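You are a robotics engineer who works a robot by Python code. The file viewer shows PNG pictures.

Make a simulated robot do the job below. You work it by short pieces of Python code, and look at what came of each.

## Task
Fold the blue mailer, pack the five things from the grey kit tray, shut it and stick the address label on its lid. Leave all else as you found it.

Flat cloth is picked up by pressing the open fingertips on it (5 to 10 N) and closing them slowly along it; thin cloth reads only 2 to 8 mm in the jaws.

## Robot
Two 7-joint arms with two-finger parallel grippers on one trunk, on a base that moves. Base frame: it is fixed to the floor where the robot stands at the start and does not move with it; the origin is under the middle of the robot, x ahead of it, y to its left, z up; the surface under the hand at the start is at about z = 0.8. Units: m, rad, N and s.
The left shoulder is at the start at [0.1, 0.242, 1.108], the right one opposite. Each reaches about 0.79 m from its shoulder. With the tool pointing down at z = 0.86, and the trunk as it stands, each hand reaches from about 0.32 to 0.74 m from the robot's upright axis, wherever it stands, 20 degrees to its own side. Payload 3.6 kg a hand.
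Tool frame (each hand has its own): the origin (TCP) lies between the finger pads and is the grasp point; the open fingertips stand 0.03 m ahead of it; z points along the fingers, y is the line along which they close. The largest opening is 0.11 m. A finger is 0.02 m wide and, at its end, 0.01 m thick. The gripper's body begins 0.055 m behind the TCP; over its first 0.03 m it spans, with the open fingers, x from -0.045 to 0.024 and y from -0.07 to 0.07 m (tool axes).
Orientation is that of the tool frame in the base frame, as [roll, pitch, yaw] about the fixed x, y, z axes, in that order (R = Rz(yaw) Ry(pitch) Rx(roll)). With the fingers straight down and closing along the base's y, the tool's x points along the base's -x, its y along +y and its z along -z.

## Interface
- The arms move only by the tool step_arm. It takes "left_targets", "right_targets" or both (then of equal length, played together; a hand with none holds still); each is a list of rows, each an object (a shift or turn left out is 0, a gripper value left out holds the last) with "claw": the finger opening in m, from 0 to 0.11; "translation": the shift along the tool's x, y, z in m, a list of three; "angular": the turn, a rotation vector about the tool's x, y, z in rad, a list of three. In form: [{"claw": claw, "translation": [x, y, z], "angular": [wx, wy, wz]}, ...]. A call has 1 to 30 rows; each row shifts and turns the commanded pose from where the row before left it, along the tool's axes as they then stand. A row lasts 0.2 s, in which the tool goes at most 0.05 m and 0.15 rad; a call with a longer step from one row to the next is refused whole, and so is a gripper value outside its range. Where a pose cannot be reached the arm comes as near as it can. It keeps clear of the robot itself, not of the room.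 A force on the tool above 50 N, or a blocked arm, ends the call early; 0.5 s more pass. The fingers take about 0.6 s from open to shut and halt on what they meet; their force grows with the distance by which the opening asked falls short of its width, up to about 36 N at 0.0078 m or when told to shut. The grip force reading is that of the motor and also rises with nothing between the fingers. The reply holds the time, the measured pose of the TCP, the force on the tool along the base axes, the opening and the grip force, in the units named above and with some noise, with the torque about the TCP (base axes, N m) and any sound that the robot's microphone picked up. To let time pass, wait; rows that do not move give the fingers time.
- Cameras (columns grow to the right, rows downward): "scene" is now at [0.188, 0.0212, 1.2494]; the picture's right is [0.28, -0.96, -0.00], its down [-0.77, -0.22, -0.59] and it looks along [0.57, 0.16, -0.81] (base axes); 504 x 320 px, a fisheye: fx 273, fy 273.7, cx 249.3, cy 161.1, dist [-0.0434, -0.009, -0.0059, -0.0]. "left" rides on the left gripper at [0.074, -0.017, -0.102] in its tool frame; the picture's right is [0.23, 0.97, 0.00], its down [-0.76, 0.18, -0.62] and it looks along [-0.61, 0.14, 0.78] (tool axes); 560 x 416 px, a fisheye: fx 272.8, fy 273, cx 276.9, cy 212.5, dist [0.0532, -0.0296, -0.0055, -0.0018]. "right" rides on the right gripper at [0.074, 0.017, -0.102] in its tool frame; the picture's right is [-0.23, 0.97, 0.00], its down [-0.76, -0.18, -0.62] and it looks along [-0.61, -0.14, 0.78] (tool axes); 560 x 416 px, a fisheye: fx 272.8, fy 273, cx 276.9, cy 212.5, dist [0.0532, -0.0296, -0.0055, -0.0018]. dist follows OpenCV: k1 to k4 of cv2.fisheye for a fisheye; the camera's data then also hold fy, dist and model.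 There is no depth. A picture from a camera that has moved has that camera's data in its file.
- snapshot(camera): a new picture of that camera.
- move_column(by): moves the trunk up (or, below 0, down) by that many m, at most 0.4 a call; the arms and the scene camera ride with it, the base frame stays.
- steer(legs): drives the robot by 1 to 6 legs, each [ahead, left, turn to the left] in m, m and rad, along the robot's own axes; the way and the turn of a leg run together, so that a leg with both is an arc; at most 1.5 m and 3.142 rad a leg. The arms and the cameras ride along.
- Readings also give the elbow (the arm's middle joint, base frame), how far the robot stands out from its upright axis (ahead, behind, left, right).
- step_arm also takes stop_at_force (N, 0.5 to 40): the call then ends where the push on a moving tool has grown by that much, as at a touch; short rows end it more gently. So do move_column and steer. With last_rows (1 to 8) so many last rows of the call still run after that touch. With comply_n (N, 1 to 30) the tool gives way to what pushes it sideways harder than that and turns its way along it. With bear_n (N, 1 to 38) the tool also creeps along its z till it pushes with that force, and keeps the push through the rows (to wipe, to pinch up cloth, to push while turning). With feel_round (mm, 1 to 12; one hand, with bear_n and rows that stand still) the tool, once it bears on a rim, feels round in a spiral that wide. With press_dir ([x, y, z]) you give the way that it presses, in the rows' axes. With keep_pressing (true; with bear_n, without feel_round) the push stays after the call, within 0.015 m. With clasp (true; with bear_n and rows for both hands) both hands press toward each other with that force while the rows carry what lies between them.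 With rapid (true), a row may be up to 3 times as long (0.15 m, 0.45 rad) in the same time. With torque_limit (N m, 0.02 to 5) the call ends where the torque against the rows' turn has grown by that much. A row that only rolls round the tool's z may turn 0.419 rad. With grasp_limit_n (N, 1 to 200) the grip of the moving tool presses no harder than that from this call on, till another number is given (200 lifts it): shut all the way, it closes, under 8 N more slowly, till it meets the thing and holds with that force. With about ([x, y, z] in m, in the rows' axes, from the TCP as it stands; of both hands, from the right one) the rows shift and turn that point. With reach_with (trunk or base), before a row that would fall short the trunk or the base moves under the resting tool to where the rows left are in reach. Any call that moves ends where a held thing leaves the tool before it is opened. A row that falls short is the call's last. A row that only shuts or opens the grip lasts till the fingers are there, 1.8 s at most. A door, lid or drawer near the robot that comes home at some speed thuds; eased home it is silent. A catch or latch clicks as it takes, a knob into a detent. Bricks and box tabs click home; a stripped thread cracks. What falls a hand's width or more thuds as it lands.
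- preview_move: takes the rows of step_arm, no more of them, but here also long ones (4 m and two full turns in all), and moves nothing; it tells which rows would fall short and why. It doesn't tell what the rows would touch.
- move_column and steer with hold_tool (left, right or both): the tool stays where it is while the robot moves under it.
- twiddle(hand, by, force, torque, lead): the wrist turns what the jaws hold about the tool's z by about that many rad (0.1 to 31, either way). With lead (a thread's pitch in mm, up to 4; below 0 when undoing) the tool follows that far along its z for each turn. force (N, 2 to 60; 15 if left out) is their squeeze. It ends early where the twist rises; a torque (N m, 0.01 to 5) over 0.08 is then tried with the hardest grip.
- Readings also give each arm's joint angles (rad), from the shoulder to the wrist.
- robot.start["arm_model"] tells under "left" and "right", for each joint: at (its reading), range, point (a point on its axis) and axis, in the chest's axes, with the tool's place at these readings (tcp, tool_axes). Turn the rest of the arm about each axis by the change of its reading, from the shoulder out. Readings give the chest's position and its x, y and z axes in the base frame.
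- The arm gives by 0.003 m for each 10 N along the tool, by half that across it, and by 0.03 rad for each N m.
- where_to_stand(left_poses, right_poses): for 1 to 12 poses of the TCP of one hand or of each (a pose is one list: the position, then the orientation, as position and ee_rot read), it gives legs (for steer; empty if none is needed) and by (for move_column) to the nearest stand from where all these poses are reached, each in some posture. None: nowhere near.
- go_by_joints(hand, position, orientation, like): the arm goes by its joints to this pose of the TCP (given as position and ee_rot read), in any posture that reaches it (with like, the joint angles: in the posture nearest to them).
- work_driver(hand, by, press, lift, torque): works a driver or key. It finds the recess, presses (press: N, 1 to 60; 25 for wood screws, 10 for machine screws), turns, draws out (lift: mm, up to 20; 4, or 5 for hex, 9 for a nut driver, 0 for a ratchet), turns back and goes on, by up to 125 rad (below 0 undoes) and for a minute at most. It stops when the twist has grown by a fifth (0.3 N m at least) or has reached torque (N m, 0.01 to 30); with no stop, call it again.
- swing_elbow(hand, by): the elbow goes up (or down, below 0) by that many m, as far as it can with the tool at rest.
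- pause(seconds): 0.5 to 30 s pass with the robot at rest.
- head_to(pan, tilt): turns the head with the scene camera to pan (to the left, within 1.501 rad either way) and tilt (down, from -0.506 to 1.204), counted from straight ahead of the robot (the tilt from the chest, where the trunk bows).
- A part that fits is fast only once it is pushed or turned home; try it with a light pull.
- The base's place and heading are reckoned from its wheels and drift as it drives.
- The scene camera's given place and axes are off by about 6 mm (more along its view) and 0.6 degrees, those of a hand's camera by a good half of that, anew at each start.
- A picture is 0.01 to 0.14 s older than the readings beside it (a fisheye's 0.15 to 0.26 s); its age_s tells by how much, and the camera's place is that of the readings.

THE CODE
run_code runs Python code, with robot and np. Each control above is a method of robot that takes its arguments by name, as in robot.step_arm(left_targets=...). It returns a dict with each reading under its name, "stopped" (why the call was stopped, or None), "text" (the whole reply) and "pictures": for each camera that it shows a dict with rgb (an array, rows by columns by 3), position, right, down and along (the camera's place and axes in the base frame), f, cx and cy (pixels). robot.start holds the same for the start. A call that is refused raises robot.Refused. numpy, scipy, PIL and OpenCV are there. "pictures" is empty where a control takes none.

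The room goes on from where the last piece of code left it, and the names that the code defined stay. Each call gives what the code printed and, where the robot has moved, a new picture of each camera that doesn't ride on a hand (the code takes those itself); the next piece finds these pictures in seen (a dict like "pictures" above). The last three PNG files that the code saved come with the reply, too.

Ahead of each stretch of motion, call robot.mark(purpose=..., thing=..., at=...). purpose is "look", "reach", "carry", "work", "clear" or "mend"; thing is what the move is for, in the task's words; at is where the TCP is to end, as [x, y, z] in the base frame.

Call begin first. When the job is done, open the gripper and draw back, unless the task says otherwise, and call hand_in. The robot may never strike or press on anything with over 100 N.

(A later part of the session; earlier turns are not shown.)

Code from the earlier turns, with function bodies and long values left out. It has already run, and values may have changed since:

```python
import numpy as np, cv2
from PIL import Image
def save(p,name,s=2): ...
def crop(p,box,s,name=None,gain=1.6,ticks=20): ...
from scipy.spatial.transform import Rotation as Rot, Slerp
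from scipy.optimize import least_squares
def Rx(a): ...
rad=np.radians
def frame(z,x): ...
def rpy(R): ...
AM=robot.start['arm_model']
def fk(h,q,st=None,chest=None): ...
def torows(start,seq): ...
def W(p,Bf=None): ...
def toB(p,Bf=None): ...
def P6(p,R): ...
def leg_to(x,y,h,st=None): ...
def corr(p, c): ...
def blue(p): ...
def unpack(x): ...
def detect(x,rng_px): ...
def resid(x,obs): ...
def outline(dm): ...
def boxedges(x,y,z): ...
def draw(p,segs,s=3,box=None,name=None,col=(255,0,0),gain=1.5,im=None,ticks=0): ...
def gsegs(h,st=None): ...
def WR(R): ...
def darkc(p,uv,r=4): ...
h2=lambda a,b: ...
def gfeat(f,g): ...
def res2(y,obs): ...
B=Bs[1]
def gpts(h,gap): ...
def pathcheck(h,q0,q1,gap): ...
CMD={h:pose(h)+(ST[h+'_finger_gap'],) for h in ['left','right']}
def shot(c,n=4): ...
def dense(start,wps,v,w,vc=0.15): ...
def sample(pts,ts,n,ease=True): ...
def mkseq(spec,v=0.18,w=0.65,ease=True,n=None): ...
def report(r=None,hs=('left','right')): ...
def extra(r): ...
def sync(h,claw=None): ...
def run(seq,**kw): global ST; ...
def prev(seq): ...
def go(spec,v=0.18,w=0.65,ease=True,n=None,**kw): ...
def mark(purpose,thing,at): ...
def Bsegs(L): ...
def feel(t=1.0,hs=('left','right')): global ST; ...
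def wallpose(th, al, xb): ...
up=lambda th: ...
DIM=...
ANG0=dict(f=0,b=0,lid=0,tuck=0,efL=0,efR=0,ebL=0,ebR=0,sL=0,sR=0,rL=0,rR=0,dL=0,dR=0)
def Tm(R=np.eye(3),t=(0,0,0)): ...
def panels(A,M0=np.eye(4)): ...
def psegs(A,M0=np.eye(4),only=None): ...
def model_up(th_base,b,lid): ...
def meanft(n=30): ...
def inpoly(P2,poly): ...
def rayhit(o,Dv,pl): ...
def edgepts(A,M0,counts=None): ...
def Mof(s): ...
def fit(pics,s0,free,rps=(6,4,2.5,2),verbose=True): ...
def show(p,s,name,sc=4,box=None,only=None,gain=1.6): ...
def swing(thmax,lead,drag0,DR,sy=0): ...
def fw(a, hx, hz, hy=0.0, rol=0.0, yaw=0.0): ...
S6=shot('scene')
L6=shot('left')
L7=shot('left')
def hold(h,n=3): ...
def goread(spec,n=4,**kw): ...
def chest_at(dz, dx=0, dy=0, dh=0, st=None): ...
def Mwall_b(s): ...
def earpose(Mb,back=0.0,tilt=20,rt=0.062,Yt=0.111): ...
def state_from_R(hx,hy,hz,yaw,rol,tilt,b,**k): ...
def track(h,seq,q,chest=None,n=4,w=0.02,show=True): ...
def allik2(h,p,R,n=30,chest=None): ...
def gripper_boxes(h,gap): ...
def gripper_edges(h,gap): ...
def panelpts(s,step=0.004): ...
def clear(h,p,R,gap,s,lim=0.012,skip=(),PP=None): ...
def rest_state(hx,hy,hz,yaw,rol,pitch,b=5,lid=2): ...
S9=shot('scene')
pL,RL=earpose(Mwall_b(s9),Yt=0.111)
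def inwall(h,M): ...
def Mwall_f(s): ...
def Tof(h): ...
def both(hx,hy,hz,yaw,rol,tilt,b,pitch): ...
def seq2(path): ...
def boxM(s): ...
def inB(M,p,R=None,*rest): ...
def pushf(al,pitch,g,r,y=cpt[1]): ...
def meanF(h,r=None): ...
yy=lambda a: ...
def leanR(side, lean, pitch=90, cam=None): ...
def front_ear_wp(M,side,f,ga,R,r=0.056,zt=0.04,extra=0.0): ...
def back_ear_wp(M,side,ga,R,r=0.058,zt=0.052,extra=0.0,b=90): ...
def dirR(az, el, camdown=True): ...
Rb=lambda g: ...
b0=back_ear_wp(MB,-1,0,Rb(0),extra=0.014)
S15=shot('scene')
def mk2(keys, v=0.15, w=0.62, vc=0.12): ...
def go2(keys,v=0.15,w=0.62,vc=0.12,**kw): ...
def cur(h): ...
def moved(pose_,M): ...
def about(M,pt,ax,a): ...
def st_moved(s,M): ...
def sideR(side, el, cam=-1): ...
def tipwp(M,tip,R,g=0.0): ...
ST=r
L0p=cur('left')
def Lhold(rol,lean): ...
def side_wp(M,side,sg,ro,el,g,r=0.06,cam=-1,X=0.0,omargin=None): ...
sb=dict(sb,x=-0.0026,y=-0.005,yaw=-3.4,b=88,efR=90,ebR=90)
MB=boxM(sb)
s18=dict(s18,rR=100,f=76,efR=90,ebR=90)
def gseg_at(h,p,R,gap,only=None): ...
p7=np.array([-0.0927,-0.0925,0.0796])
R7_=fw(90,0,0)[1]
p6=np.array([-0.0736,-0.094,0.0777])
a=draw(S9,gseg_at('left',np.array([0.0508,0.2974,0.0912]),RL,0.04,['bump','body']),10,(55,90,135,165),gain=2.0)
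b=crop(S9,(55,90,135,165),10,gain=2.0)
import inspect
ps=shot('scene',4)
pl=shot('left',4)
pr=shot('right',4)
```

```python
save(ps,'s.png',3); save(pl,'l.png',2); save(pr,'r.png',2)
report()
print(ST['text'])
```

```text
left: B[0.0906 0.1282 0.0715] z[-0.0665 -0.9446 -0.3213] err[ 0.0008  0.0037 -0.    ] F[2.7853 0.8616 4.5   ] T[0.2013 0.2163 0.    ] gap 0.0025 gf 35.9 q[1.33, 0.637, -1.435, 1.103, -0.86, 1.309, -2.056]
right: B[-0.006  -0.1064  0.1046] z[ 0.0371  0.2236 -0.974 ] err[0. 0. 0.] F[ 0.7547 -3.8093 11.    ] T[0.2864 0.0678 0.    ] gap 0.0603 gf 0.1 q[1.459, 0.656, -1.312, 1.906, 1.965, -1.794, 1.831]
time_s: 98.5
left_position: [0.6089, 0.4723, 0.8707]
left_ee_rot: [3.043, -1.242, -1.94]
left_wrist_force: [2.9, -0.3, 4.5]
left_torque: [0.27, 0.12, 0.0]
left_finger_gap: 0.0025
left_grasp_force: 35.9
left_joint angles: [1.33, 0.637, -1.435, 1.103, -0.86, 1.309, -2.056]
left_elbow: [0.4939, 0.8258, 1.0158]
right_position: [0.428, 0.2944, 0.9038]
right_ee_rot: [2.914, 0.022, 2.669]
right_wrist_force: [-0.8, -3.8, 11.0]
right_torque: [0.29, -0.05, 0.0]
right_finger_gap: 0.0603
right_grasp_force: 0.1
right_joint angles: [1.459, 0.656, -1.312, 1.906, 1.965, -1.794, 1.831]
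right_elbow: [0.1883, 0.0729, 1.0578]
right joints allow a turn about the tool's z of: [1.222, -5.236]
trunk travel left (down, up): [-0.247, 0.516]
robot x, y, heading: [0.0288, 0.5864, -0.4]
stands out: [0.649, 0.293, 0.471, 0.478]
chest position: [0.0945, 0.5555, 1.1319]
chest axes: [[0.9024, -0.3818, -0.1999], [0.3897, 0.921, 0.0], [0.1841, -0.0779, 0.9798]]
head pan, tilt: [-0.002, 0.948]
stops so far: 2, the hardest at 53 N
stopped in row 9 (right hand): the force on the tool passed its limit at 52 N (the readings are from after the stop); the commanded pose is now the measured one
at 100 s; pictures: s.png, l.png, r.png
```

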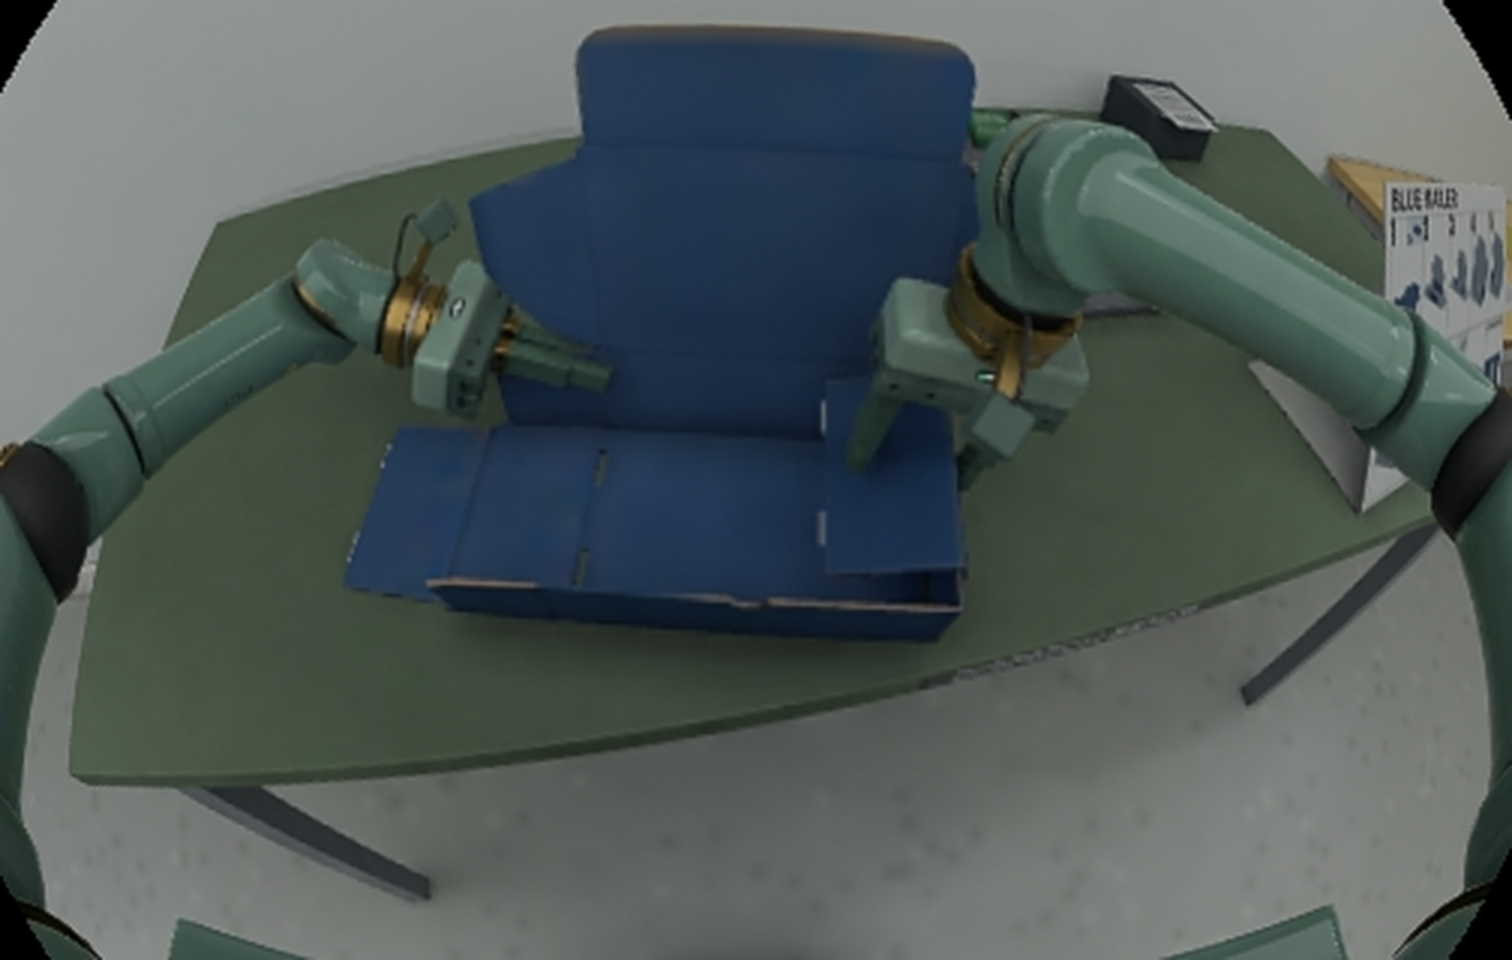

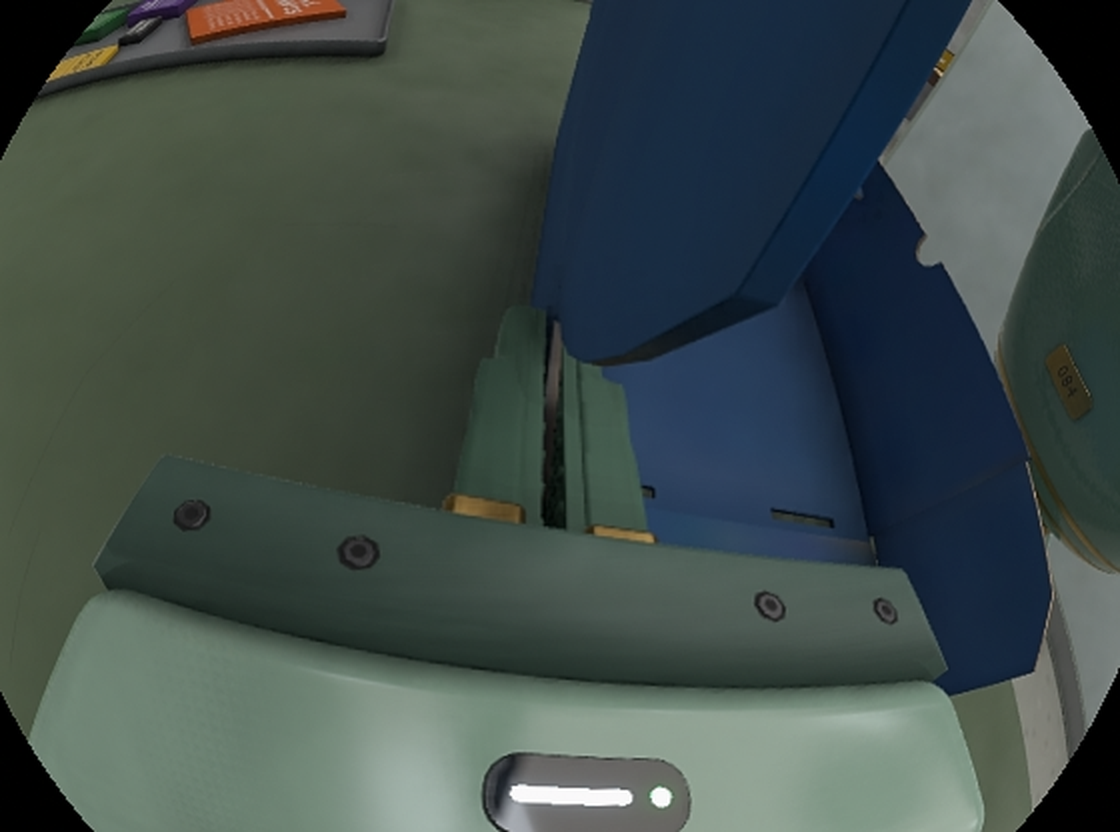

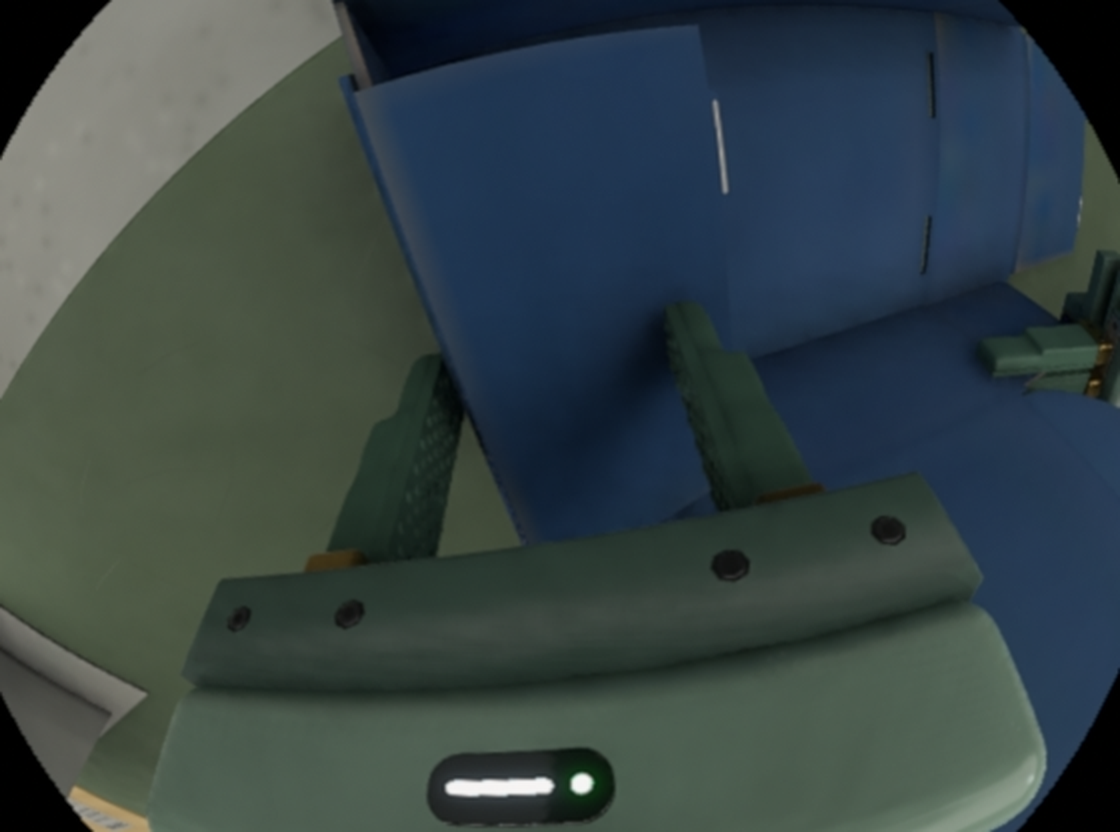

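```python
from scipy.optimize import brentq
def rollR(side,lam,p):
    R0=frame([np.cos(rad(p)),0,-np.sin(rad(p))],[0,0,1])
    return Rx(rad(-side*lam))@R0
TH=0.0014
def roll_wp(M,side,sg,ro,lam,p,zroot=None,r=None,om=0.001,f=89.0,gfix=None,back=0.0,info=False):
    R=rollR(side,lam,p); ey=np.array([0,side,0.]); ez=np.array([0,0,1.]); dv=lambda a: ey*np.cos(rad(a))+ez*np.sin(rad(a))
    yin=R[:,1]*np.sign(R[:,1]@(-ey+ez)); xt,zt=R[:,0],R[:,2]
    h0=ey*0.1225; h1=h0+dv(sg)*0.0845; h2=h1+dv(sg+ro/2)*0.005; d=dv(sg+ro); o=dv(sg+ro-90); oo=dv(sg-90)
    def fing(c,g,s): return np.array([c+xt*x+s*yin*(g/2+y)+zt*z for x in(-.01,.01) for y,z in[(0,.03),(.011,.03),(0,-0.05),(.016,0.0)]])
    corner=np.array([-0.082-0.082*np.cos(rad(f))-TH,side*0.12,0.082*np.sin(rad(f))])
    def eq(v):
        c=v[:3]; g=v[3]; Fi=fing(c,g,1); Fo=fing(c,g,-1)
        di=(Fi-h2)@o-TH; do=(Fo-h0)@oo-TH
        root=c-0.013*xt+yin*g/2-0.055*zt
        e4=(root[2]-zroot) if zroot is not None else ((Fi[di.argmin()]-h2)@d-r)
        return [di.min(),(do.min()-om) if gfix is None else g-gfix,(corner-c)@zt+0.055-back*zt[0],e4]
    v=least_squares(eq,[-0.03,side*0.11,0.07,0.06]).x; c=v[:3]; g=v[3]
    if info:
        Fi=fing(c,g,1); Fo=fing(c,g,-1); i=((Fi-h2)@o).argmin(); j=((Fo-h0)@oo).argmin(); q=(corner-c)@R; ap=(h1+np.array([-0.082,0,0])+TH*oo-c)@R
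        print(f"sg{sg} ro{ro} lam{lam} p{p}: tcp{np.round(c,4)} g{g:.4f} r{(Fi[i]-h2)@d:.3f} Xi{Fi[i][0]:.3f} outer h{(Fo[j]-h0)@dv(sg):.3f} gap{(Fo[j]-h0)@oo-TH:.4f} low{Fo[:,2].min():.3f} root z{(c-0.013*xt+yin*g/2-0.055*zt)[2]:.3f} corner{np.round(q,4)} apex{np.round(ap,4)}")
    return inB(M,c,R,float(g))
I4=np.eye(4)
for a in [dict(sg=58,ro=60,lam=88,p=0,r=0.06),dict(sg=70,ro=55,lam=82,p=0,r=0.058),dict(sg=80,ro=55,lam=72,p=0,r=0.055),dict(sg=90,ro=58,lam=58,p=0,r=0.053),
          dict(sg=90,ro=75,lam=50,p=5,r=0.052),dict(sg=90,ro=90,lam=42,p=10,r=0.052),dict(sg=90,ro=105,lam=35,p=17,zroot=0.089),dict(sg=90,ro=120,lam=28,p=24,zroot=0.089),dict(sg=90,ro=135,lam=21,p=30,zroot=0.088),
          dict(sg=90,ro=150,lam=14,p=35,zroot=0.088),dict(sg=90,ro=165,lam=7,p=39,zroot=0.087),dict(sg=90,ro=178,lam=0,p=42,zroot=0.087)]:
    roll_wp(I4,-1,info=True,**a)
print(MB, L0p, sb)
```

```text
sg58 ro60 lam88 p0: tcp[-0.0298 -0.1523  0.0805] g0.1004 r0.060 Xi0.000 outer h0.037 gap0.0010 low0.014 root z0.130 corner[-0.0322 -0.0027 -0.055 ] apex[ 0.0159  0.0101 -0.0522]
sg70 ro55 lam82 p0: tcp[-0.0298 -0.1362  0.0798] g0.1095 r0.058 Xi0.000 outer h0.027 gap0.0010 low0.008 root z0.132 corner[-0.0157 -0.0044 -0.055 ] apex[ 0.0163  0.0032 -0.0522]
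sg80 ro55 lam72 p0: tcp[-0.0298 -0.1234  0.0814] g0.1043 r0.055 Xi0.000 outer h0.030 gap0.0010 low0.013 root z0.127 corner[-0.003  -0.0016 -0.055 ] apex[ 0.0149  0.0032 -0.0522]
sg90 ro58 lam58 p0: tcp[-0.0298 -0.1089  0.0842] g0.0925 r0.053 Xi0.000 outer h0.040 gap0.0010 low0.026 root z0.117 corner[ 0.0083  0.0078 -0.055 ] apex[ 0.0129  0.0077 -0.0522]
sg90 ro75 lam50 p5: tcp[-0.0307 -0.1069  0.0784] g0.0860 r0.052 Xi-0.002 outer h0.037 gap0.0010 low0.027 root z0.106 corner[ 0.0076  0.0057 -0.055 ] apex[ 0.0124  0.0063 -0.0526]
sg90 ro90 lam42 p10: tcp[-0.0316 -0.106   0.0745] g0.0780 r0.052 Xi-0.004 outer h0.037 gap0.0010 low0.030 root z0.098 corner[ 0.0054  0.0054 -0.055 ] apex[ 0.0103  0.0066 -0.053 ]
sg90 ro105 lam35 p17: tcp[-0.0365 -0.0986  0.0603] g0.0898 r0.069 Xi-0.011 outer h0.019 gap0.0010 low0.013 root z0.089 corner[ 0.0146  0.005  -0.055 ] apex[ 0.0195  0.0068 -0.0535]
sg90 ro120 lam28 p24: tcp[-0.0338 -0.1075  0.0652] g0.0620 r0.055 Xi-0.010 outer h0.032 gap0.0010 low0.027 root z0.089 corner[-0.0018  0.0031 -0.055 ] apex[ 0.003   0.0054 -0.0541]
sg90 ro135 lam21 p30: tcp[-0.0327 -0.111   0.0643] g0.0478 r0.052 Xi-0.012 outer h0.034 gap0.0010 low0.030 root z0.088 corner[-0.0089  0.002  -0.055 ] apex[-0.0043  0.0047 -0.0544]
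sg90 ro150 lam14 p35: tcp[-0.0312 -0.1143  0.0635] g0.0345 r0.050 Xi-0.012 outer h0.035 gap0.0010 low0.032 root z0.088 corner[-0.015   0.0011 -0.055 ] apex[-0.0106  0.0043 -0.0546]
sg90 ro165 lam7 p39: tcp[-0.0309 -0.1172  0.0613] g0.0221 r0.051 Xi-0.014 outer h0.034 gap0.0010 low0.032 root z0.087 corner[-0.0177  0.0003 -0.055 ] apex[-0.0136  0.0038 -0.0547]
sg90 ro178 lam0 p42: tcp[-0.0307 -0.1196  0.0599] g0.0106 r0.052 Xi-0.015 outer h0.032 gap0.0010 low0.032 root z0.087 corner[-0.0197  0.0004 -0.055 ] apex[-0.016   0.0043 -0.0546]
[[ 0.9982  0.0593  0.     -0.0026]
 [-0.0593  0.9982 -0.     -0.005 ]
 [-0.      0.      1.      0.0025]
 [ 0.      0.      0.      1.    ]] (array([0.0874, 0.1247, 0.0716]), array([[-0.0185, -0.9982, -0.0575],
       [-0.329 ,  0.0604, -0.9424],
       [ 0.9441,  0.0015, -0.3295]]), 0.0) {'f': 76, 'b': 88, 'lid': -1, 'tuck': 0, 'efL': 0, 'efR': 90, 'ebL': 0, 'ebR': 90, 'sL': 0, 'sR': 0, 'rL': 0, 'rR': 0, 'dL': 0, 'dR': 0, 'x': -0.0026, 'y': -0.005, 'z': 0.0025, 'yaw': -3.4, 'pit': 0, 'rol': 0}
at 100 s; pictures: none, as the robot has not moved
```

```python
sync('left'); 
M18=boxM(s18)
p0,R0_=cur('right')[:2]
print(p0,R0_)
srest=dict(s18,sR=58,rR=60,efR=82,ebR=82)
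pre=roll_wp(M18,-1,58,60,88,0,r=0.06,back=0.022,gfix=0.10)
pre=(pre[0]+np.array([0,-0.015,0.003]),pre[1],0.104)
def sl(Ra,Rb,t): return Slerp([0,1],Rot.from_matrix([Ra,Rb]))(t).as_matrix()
rel=[(p0+np.array([0,-0.008,0.015]),R0_,0.066),
     (p0+np.array([0,-0.04,0.04]),R0_@np.eye(3),0.075),
     (np.array([-0.015,-0.195,0.15]),sl(R0_,pre[1],0.12),0.085),
     (np.array([-0.04,-0.225,0.135]),sl(R0_,pre[1],0.45),0.10),
     (np.array([-0.06,-0.21,0.10]),sl(R0_,pre[1],0.85),0.104),
     pre]
q=np.array(ST['right_joint angles'])
qs=track('right',rel,q)
sched=[dict(sg=70,ro=58,lam=80,p=0,r=0.052),dict(sg=80,ro=58,lam=70,p=0,r=0.052),dict(sg=90,ro=60,lam=58,p=3,r=0.052),
          dict(sg=90,ro=75,lam=50,p=8,r=0.052),dict(sg=90,ro=90,lam=42,p=13,r=0.052),dict(sg=90,ro=105,lam=35,p=19,r=0.052),dict(sg=90,ro=120,lam=28,p=25,r=0.052),dict(sg=90,ro=135,lam=21,p=30,r=0.052),
          dict(sg=90,ro=150,lam=14,p=35,r=0.052),dict(sg=90,ro=165,lam=7,p=38,r=0.052),dict(sg=90,ro=178,lam=0,p=40,r=0.052)]
wps=[roll_wp(M18,-1,info=True,f=88,**a) for a in sched]
track('right',wps,qs[-1])
PP=panelpts(srest)
for w_ in rel: print(clear('right',w_[0],w_[1],w_[2],srest,PP=PP))
print(np.round(AM['right']['range'],2))
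prev(mkseq({'right':rel+wps}))
```

```text
[-0.006  -0.1064  0.1046] [[-0.9973  0.0627  0.0371]
 [ 0.0694  0.9722  0.2236]
 [-0.022   0.2256 -0.974 ]]
   [ 1.49  0.68 -1.3   1.92  2.01 -1.82  1.84] err 0.0 0.0 elbow [-0.14 -0.41  0.26] d 0.392
   [ 1.54  0.77 -1.28  1.95  2.11 -1.85  1.8 ] err 0.0 0.0 elbow [-0.16 -0.44  0.28] d 0.386
   [ 1.57  0.88 -1.3   2.1   2.03 -1.97  1.74] err 0.0 0.0 elbow [-0.18 -0.46  0.29] d 0.351
   [ 1.54  0.9  -1.52  2.46  1.57 -2.32  1.78] err 0.0 0.0 elbow [-0.18 -0.47  0.28] d 0.257
   [ 1.56  0.69 -2.29  2.48  0.95 -2.86  1.99] err 0.0 0.0 elbow [-0.15 -0.42  0.26] d 0.252
   [ 1.4   0.59 -2.31  2.32  0.58 -2.86  1.69] err 0.0 0.0 elbow [-0.15 -0.39  0.21] d 0.295
sg70 ro58 lam80 p0: tcp[-0.0313 -0.1379  0.0805] g0.0964 r0.052 Xi-0.001 outer h0.034 gap0.0010 low0.016 root z0.126 corner[-0.0174 -0.0046 -0.055 ] apex[ 0.0143  0.0041 -0.0507]
sg80 ro58 lam70 p0: tcp[-0.0313 -0.1237  0.0819] g0.0964 r0.052 Xi-0.001 outer h0.034 gap0.0010 low0.018 root z0.123 corner[-0.0035 -0.0013 -0.055 ] apex[ 0.0143  0.0041 -0.0507]
sg90 ro60 lam58 p3: tcp[-0.0316 -0.1101  0.0828] g0.0929 r0.052 Xi-0.002 outer h0.037 gap0.0010 low0.025 root z0.117 corner[ 0.0051  0.006  -0.055 ] apex[ 0.01    0.0059 -0.051 ]
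sg90 ro75 lam50 p8: tcp[-0.0322 -0.108   0.0794] g0.0860 r0.052 Xi-0.004 outer h0.037 gap0.0010 low0.028 root z0.109 corner[ 0.0032  0.0057 -0.055 ] apex[ 0.0084  0.0063 -0.0514]
sg90 ro90 lam42 p13: tcp[-0.0329 -0.107   0.0756] g0.0780 r0.052 Xi-0.006 outer h0.037 gap0.0010 low0.030 root z0.101 corner[ 0.0011  0.0054 -0.055 ] apex[ 0.0064  0.0066 -0.0519]
sg90 ro105 lam35 p19: tcp[-0.0336 -0.1074  0.0712] g0.0695 r0.052 Xi-0.008 outer h0.036 gap0.0010 low0.029 root z0.096 corner[-0.002   0.0041 -0.055 ] apex[ 0.0034  0.0059 -0.0524]
sg90 ro120 lam28 p25: tcp[-0.034  -0.1089  0.0675] g0.0594 r0.052 Xi-0.011 outer h0.034 gap0.0010 low0.029 root z0.092 corner[-0.0058  0.003  -0.055 ] apex[-0.0003  0.0053 -0.0529]
sg90 ro135 lam21 p30: tcp[-0.0342 -0.111   0.0641] g0.0480 r0.052 Xi-0.013 outer h0.033 gap0.0010 low0.030 root z0.088 corner[-0.0088  0.002  -0.055 ] apex[-0.0034  0.0048 -0.0532]
sg90 ro150 lam14 p35: tcp[-0.0338 -0.1138  0.0618] g0.0355 r0.052 Xi-0.015 outer h0.033 gap0.0010 low0.030 root z0.086 corner[-0.0128  0.0011 -0.055 ] apex[-0.0076  0.0043 -0.0535]
sg90 ro165 lam7 p38: tcp[-0.0337 -0.117   0.0601] g0.0223 r0.052 Xi-0.016 outer h0.033 gap0.0010 low0.031 root z0.085 corner[-0.015   0.0003 -0.055 ] apex[-0.01    0.0038 -0.0535]
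sg90 ro178 lam0 p40: tcp[-0.0332 -0.1196  0.0596] g0.0106 r0.052 Xi-0.017 outer h0.033 gap0.0010 low0.033 root z0.085 corner[-0.017   0.0004 -0.055 ] apex[-0.0123  0.0043 -0.0534]
   [ 1.44  0.48 -2.28  2.23  0.69 -2.85  1.58] err 0.0 0.0 elbow [-0.13 -0.36  0.22] d 0.317
   [ 1.41  0.45 -2.23  2.21  0.7  -2.86  1.38] err 0.0 0.0 elbow [-0.13 -0.35  0.21] d 0.322
   [ 1.49  0.39 -2.29  2.22  0.8  -2.86  1.24] err 0.0 0.0 elbow [-0.12 -0.34  0.23] d 0.319
   [ 1.62  0.33 -2.42  2.26  0.84 -2.75  1.16] err 0.0 0.0 elbow [-0.1  -0.32  0.26] d 0.309
   [ 1.75  0.25 -2.52  2.3   0.87 -2.61  1.06] err 0.0 0.0 elbow [-0.09 -0.3   0.3 ] d 0.299
   [ 1.83  0.23 -2.57  2.34  0.78 -2.37  0.84] err 0.0 0.0 elbow [-0.09 -0.29  0.32] d 0.288
   [ 1.9   0.25 -2.57  2.37  0.72 -2.15  0.6 ] err 0.0 0.0 elbow [-0.09 -0.3   0.34] d 0.28
   [ 1.97  0.23 -2.57  2.39  0.75 -1.98  0.43] err 0.0 0.0 elbow [-0.09 -0.29  0.37] d 0.276
   [ 2.05  0.2  -2.57  2.39  0.81 -1.81  0.27] err 0.0 0.0 elbow [-0.09 -0.29  0.39] d 0.275
   [ 2.1   0.16 -2.56  2.38  0.91 -1.73  0.15] err 0.0 0.0 elbow [-0.09 -0.27  0.41] d 0.278
   [ 2.14  0.11 -2.55  2.36  1.02 -1.68  0.04] err 0.0 0.0 elbow [-0.1  -0.26  0.42] d 0.284
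[('tip-', 'rR', -0.0014), ('fing-', 'rR', -0.0028)]
[]
[('tip+', 'rR', -0.004), ('fing+', 'rR', 0.0047)]
[('tip+', 'rR', 0.0115), ('fing+', 'rR', 0.0112)]
[]
[('bump', 'f', 0.0043), ('bump', 'efR', 0.0048)]
[[-1.15  2.97]
 [-0.4   2.57]
 [-2.57  2.57]
 [ 0.03  2.51]
 [-2.86  2.86]
 [-2.86  2.86]
 [-3.    3.  ]]
preview 35 rows: right hand would fall short: row 12, 13 (row 12: joint 4 at its end (1 is at the shoulder); short by 0.003 m and 0.07 rad; another posture of the arm reaches the last pose; with reach_with the robot looks for a place from which the rows are in reach)
at 100 s; pictures: scene
```

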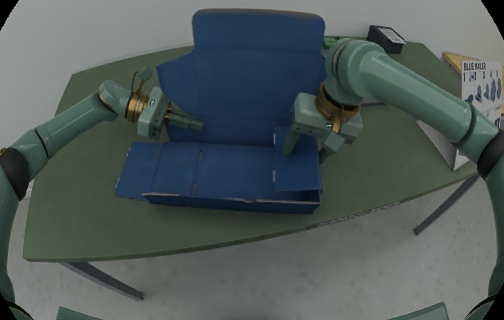

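```python
f_=fk('right',ST['right_joint angles']); print([np.round(toB(x),3) for x in f_[2]])
f_=fk('left',ST['left_joint angles']); print([np.round(toB(x),3) for x in f_[2]])
```

```text
[array([-0.396, -0.171,  0.329]), array([-0.396, -0.239,  0.329]), array([-0.325, -0.296,  0.306]), array([-0.141, -0.406,  0.255]), array([-0.082, -0.33 ,  0.262]), array([-0.013, -0.149,  0.289]), array([-0.011, -0.137,  0.235])]
[array([-0.397,  0.177,  0.329]), array([-0.397,  0.245,  0.329]), array([-0.329,  0.301,  0.297]), array([-0.153,  0.408,  0.218]), array([-0.063,  0.393,  0.186]), array([0.104, 0.307, 0.133]), array([0.1  , 0.255, 0.115])]
at 100 s; pictures: none, as the robot has not moved
```

```python
for nm,w_ in [('pre',pre),('mid',wps[4]),('end',wps[-1])]:
    print(nm); o=allik2('right',w_[0],w_[1],n=24)
```

```text
pre
   [ 0.9   0.79 -1.75  2.32 -0.25 -2.12  0.8 ] [-0.24 -0.44  0.14]
   [ 0.61  0.79 -1.44  2.32 -0.48 -1.85  0.55] [-0.3  -0.44  0.11]
   [ 0.58  0.79 -1.4   2.32 -0.5  -1.82  0.52] [-0.3  -0.44  0.11]
   [ 0.2   0.67 -0.98  2.32 -0.74 -1.44  0.22] [-0.38 -0.41  0.07]
   [-0.39 -0.22 -0.21  2.32 -0.58 -0.22 -1.22] [-0.54 -0.16  0.06]
   [-0.39 -0.26 -0.19  2.32 -0.42 -0.2  -1.41] [-0.54 -0.15  0.06]
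   [-0.41 -0.38 -0.13  2.32  0.31 -0.18 -2.21] [-0.54 -0.12  0.08]
   [-0.42 -0.39 -0.13  2.32  0.38 -0.19 -2.28] [-0.54 -0.12  0.08]
   [ 0.45  0.77 -1.26  2.32  1.52  1.7   2.53] [-0.33 -0.43  0.09]
   [-0.33 -0.02 -0.31  2.32  1.96  0.43  2.29] [-0.53 -0.22  0.05]
   [-0.42 -0.39 -0.13  2.32 -2.86  0.19  0.78] [-0.54 -0.12  0.08]
   [-0.42 -0.4  -0.12  2.32 -2.78  0.19  0.68] [-0.54 -0.11  0.08]
mid
   [ 1.63  0.38 -2.39  2.3   0.64 -2.49  0.77] [-0.1  -0.34  0.27]
   [ 1.47  0.51 -2.22  2.3   0.39 -2.34  0.47] [-0.13 -0.37  0.23]
   [ 1.23  0.63 -1.96  2.3   0.11 -2.12  0.11] [-0.17 -0.4   0.18]
   [ 0.49  0.63 -1.18  2.3  -0.37 -1.53 -0.65] [-0.31 -0.4   0.07]
   [ 0.24  0.51 -0.91  2.3  -0.48 -1.29 -0.93] [-0.37 -0.37  0.05]
   [ 0.01  0.3  -0.67  2.3  -0.55 -1.01 -1.27] [-0.43 -0.31  0.03]
   [-0.14  0.07 -0.49  2.3  -0.5  -0.76 -1.65] [-0.48 -0.25  0.03]
   [-0.19 -0.03 -0.43  2.3  -0.43 -0.68 -1.84] [-0.49 -0.22  0.03]
   [ 0.85  0.69 -1.57  2.3   1.82  1.83  1.7 ] [-0.24 -0.41  0.12]
   [ 0.39  0.59 -1.08  2.3   1.89  1.44  1.56] [-0.33 -0.39  0.06]
   [-0.3  -0.34 -0.27  2.3   2.86  0.52  0.33] [-0.51 -0.13  0.06]
end
   [ 2.15  0.08 -2.57  2.36  1.02 -1.66  0.06] [-0.1  -0.25  0.42]
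   [ 1.46  0.6  -1.86  2.36  0.96 -2.14 -0.52] [-0.14 -0.39  0.24]
   [ 0.3   0.25 -0.7   2.36  0.3  -2.   -1.78] [-0.34 -0.3   0.03]
   [ 0.17  0.07 -0.56  2.36  0.15 -1.87 -2.07] [-0.38 -0.24  0.02]
   [-0.06 -0.4  -0.33  2.36 -0.1  -1.52 -2.71] [-0.44 -0.11  0.05]
   [ 1.37  0.62 -1.77  2.36  2.57  2.17  1.04] [-0.15 -0.4   0.22]
   [ 1.24  0.64 -1.64  2.36  2.5   2.19  0.91] [-0.17 -0.4   0.19]
   [ 0.95  0.62 -1.35  2.36  2.35  2.22  0.65] [-0.21 -0.4   0.14]
   [ 0.51  0.43 -0.91  2.36  2.17  2.13  0.24] [-0.29 -0.35  0.06]
   [ 0.3   0.25 -0.7   2.36  2.12  2.    0.04] [-0.34 -0.3   0.03]
at 100 s; pictures: none, as the robot has not moved
```

```python
rel=[(p0+np.array([0,-0.010,0.016]),R0_,0.068),
     (p0+np.array([0,-0.045,0.042]),R0_,0.075),
     (np.array([-0.004,-0.205,0.145]),sl(R0_,pre[1],0.06),0.08),
     (np.array([0.0,-0.245,0.115]),sl(R0_,pre[1],0.28),0.088),
     (np.array([-0.005,-0.25,0.09]),sl(R0_,pre[1],0.55),0.096),
     (np.array([-0.035,-0.22,0.087]),sl(R0_,pre[1],0.85),0.104),
     pre]
print(pre)
sq=mkseq({'right':rel},v=0.16,w=0.65)
sh=np.array([-0.396,-0.239,0.329])
for s_ in sq['right']:
    p,R=toB(s_[0]),B[1].T@s_[1]
    print(np.round(p,3),round(np.linalg.norm(p-0.19*R[:,2]-sh),3),clear('right',p,R,s_[2],srest,lim=0.008,PP=PP))
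prev(sq)
o=robot.preview_move(right_targets=torows(CMD['right'][:2],sq['right'])); print(o)
```

```text
(array([-0.0619, -0.1665,  0.0862]), array([[-0.0603, -0.0021,  0.9982],
       [-0.9976, -0.0348, -0.0604],
       [ 0.0349, -0.9994,  0.    ]]), 0.104)
[-0.006 -0.11   0.111] 0.394 [('tip-', 'ebR', 0.0025), ('fing-', 'rR', -0.0082)]
[-0.006 -0.119  0.123] 0.391 [('tip-', 'rR', -0.0053), ('fing-', 'rR', 0.0019)]
[-0.006 -0.144  0.142] 0.386 []
[-0.005 -0.174  0.146] 0.38 [('tip+', 'rR', -0.0028), ('fing+', 'rR', 0.0013)]
[-0.004 -0.205  0.145] 0.373 [('tip+', 'rR', 0.0028)]
[-0.003 -0.216  0.137] 0.362 [('tip+', 'rR', 0.0068)]
[-0.002 -0.226  0.129] 0.351 []
[-0.001 -0.236  0.122] 0.339 []
[-0.    -0.245  0.114] 0.327 []
[-0.001 -0.246  0.109] 0.315 []
[-0.002 -0.247  0.104] 0.304 []
[-0.003 -0.248  0.098] 0.295 []
[-0.004 -0.249  0.093] 0.288 []
[-0.007 -0.248  0.09 ] 0.282 []
[-0.013 -0.242  0.089] 0.275 []
[-0.019 -0.236  0.089] 0.272 [('body', 'sR', 0.0079), ('body', 'rR', 0.0055)]
[-0.024 -0.231  0.088] 0.271 [('body', 'sR', 0.0053)]
[-0.03  -0.225  0.087] 0.272 [('bump', 'rR', 0.0033)]
[-0.036 -0.217  0.087] 0.276 [('bump', 'rR', -0.0026)]
[-0.047 -0.197  0.087] 0.282 [('body', 'sR', 0.0063), ('bump', 'sR', 0.0063), ('bump', 'rR', 0.0056)]
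[-0.057 -0.177  0.086] 0.29 []
[-0.062 -0.167  0.086] 0.295 [('bump', 'f', 0.0043), ('bump', 'efR', 0.0048)]
preview 22 rows: every row is in reach
{'stopped': None, 'text': 'every row is in reach', 'every row is in reach': '', 'pictures': {}}
at 100 s; pictures: scene
```

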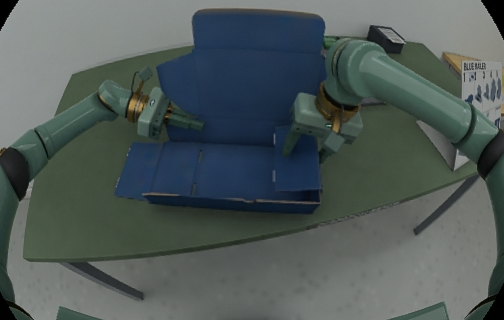

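```python
rel=[(p0+np.array([0,-0.010,0.016]),R0_,0.068,0.08),
     (p0+np.array([0,-0.045,0.040]),R0_,0.075,0.12),
     (np.array([-0.004,-0.21,0.143]),sl(R0_,pre[1],0.06),0.08),
     (np.array([0.0,-0.25,0.115]),sl(R0_,pre[1],0.28),0.088),
     (np.array([-0.005,-0.26,0.09]),sl(R0_,pre[1],0.58),0.096),
     (np.array([-0.04,-0.245,0.087]),sl(R0_,pre[1],0.93),0.104),
     (np.array([-0.058,-0.215,0.087]),pre[1],0.104)]
sq=mkseq({'right':rel},v=0.16,w=0.65)
print([round(np.linalg.norm(toB(s_[0])-0.19*(B[1].T@s_[1])[:,2]-sh),3) for s_ in sq['right']])
assert prev(sq)
mark('mend','right side wall of the blue mailer',rel[-1][0])
r=run(sq); report()
ps=shot('scene',4); pl=shot('left',4); pr=shot('right',4)
save(ps,'s.png',3); save(pr,'r.png',2)
```

```text
[np.float64(0.394), np.float64(0.392), np.float64(0.388), np.float64(0.384), np.float64(0.377), np.float64(0.37), np.float64(0.359), np.float64(0.347), np.float64(0.336), np.float64(0.324), np.float64(0.312), np.float64(0.301), np.float64(0.292), np.float64(0.286), np.float64(0.281), np.float64(0.274), np.float64(0.27), np.float64(0.269), np.float64(0.27), np.float64(0.273), np.float64(0.279), np.float64(0.283), np.float64(0.286)]
preview 23 rows: every row is in reach
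  >> right joints allow a turn about the tool's z of: [4.189, -4.887] | stops so far: 2, the hardest at 53 N
left: B[0.0908 0.1267 0.0713] z[-0.0675 -0.9455 -0.3184] err[ 0.0002 -0.0015 -0.0002] F[ 0.4329 -0.2503  4.8   ] T[0.0383 0.1142 0.02  ] gap 0.0025 gf 36.0 q[1.328, 0.637, -1.435, 1.105, -0.86, 1.307, -2.058]
right: B[-0.0585 -0.2163  0.0838] z[ 0.9986 -0.0523 -0.0032] err[-0.0005 -0.0013 -0.0032] F[ 0.6696 -0.0406 -0.5   ] T[ 0.    0.   -0.01] gap 0.1034 gf 0.1 q[1.194, 0.911, -2.082, 2.344, -0.147, -2.196, 1.058]
at 105 s; pictures: scene, s.png, r.png
```

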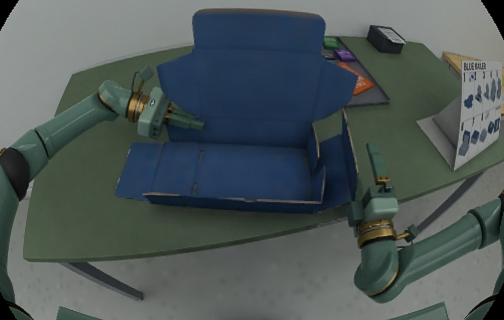

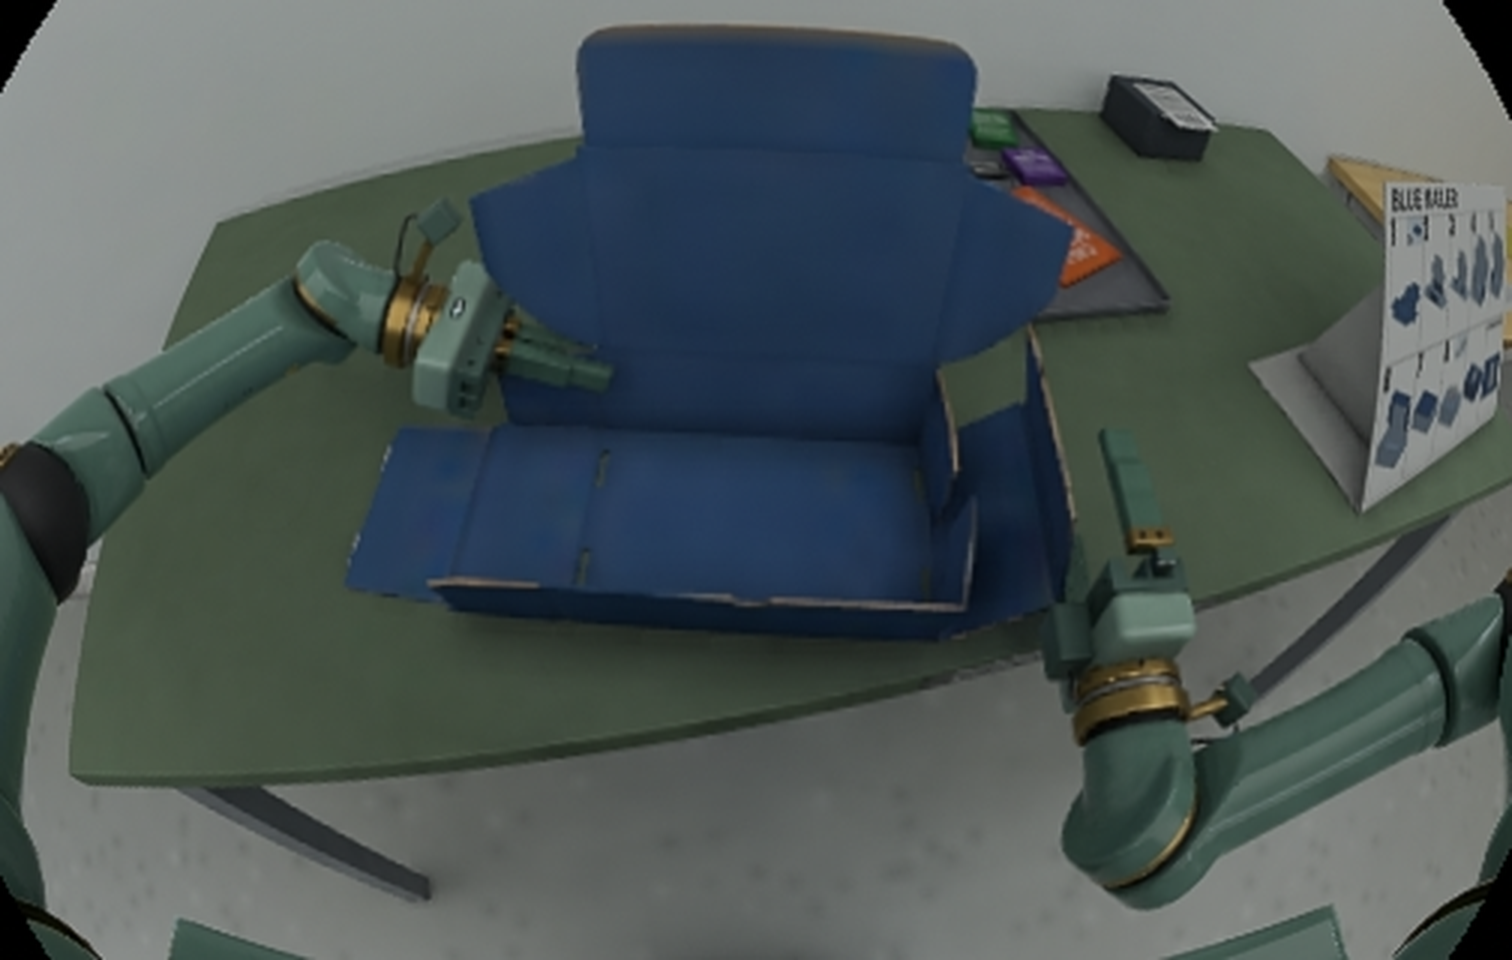

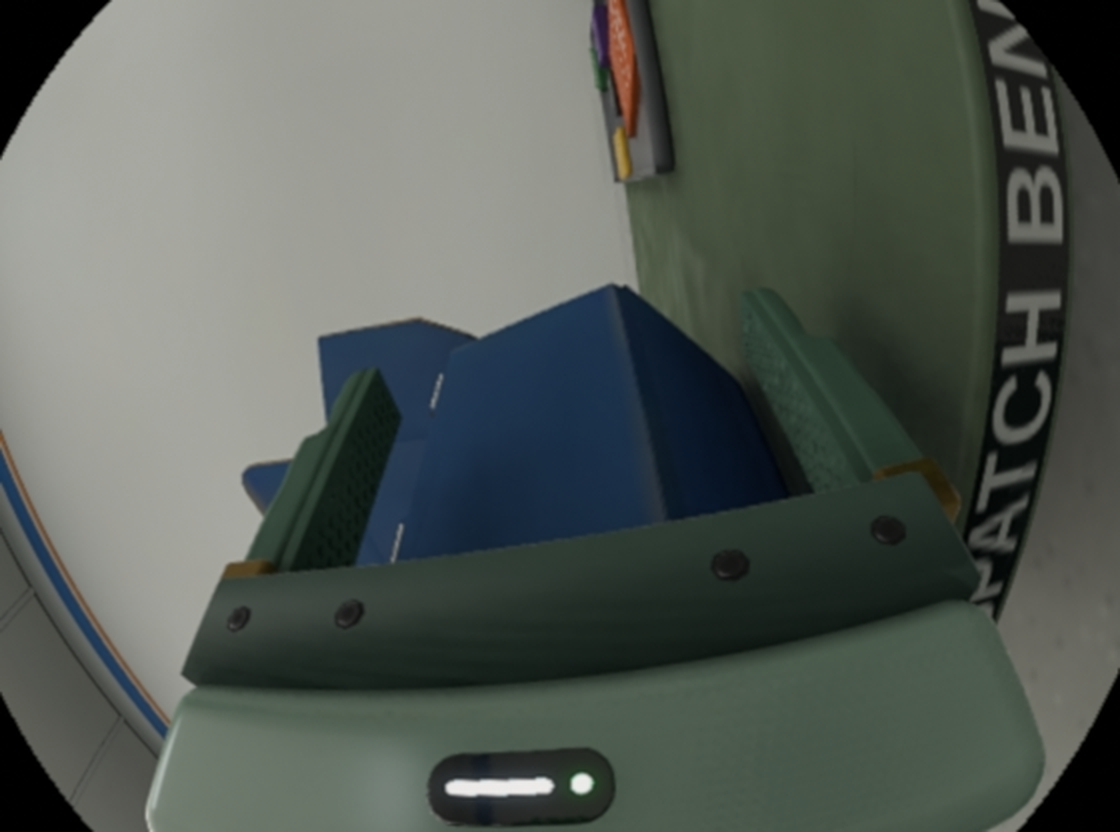

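```python
s0=dict(s18,sR=45,rR=60,efR=85,ebR=85)
s20=fit([ps,pl,pr],s0,['x','y','yaw','f','b','sR','rR','lid'],rps=(8,6,4,2.5,2))
show(ps,s20,'a.png'); show(pr,s20,'b.png',sc=2,box=(0,0,560,416)); show(pl,s20,'c.png',sc=2,box=(0,0,560,416))
```

```text
[235, 103, 30] med px 0.4 x=-0.0007, y=-0.0052, yaw=-3.3(0.1), f=77.6(0.8), b=88.6(0.5), sR=39.1(0.7), rR=66.8(0.9), lid=-1.5(1.0)
at 105 s; pictures: a.png, b.png, c.png
```

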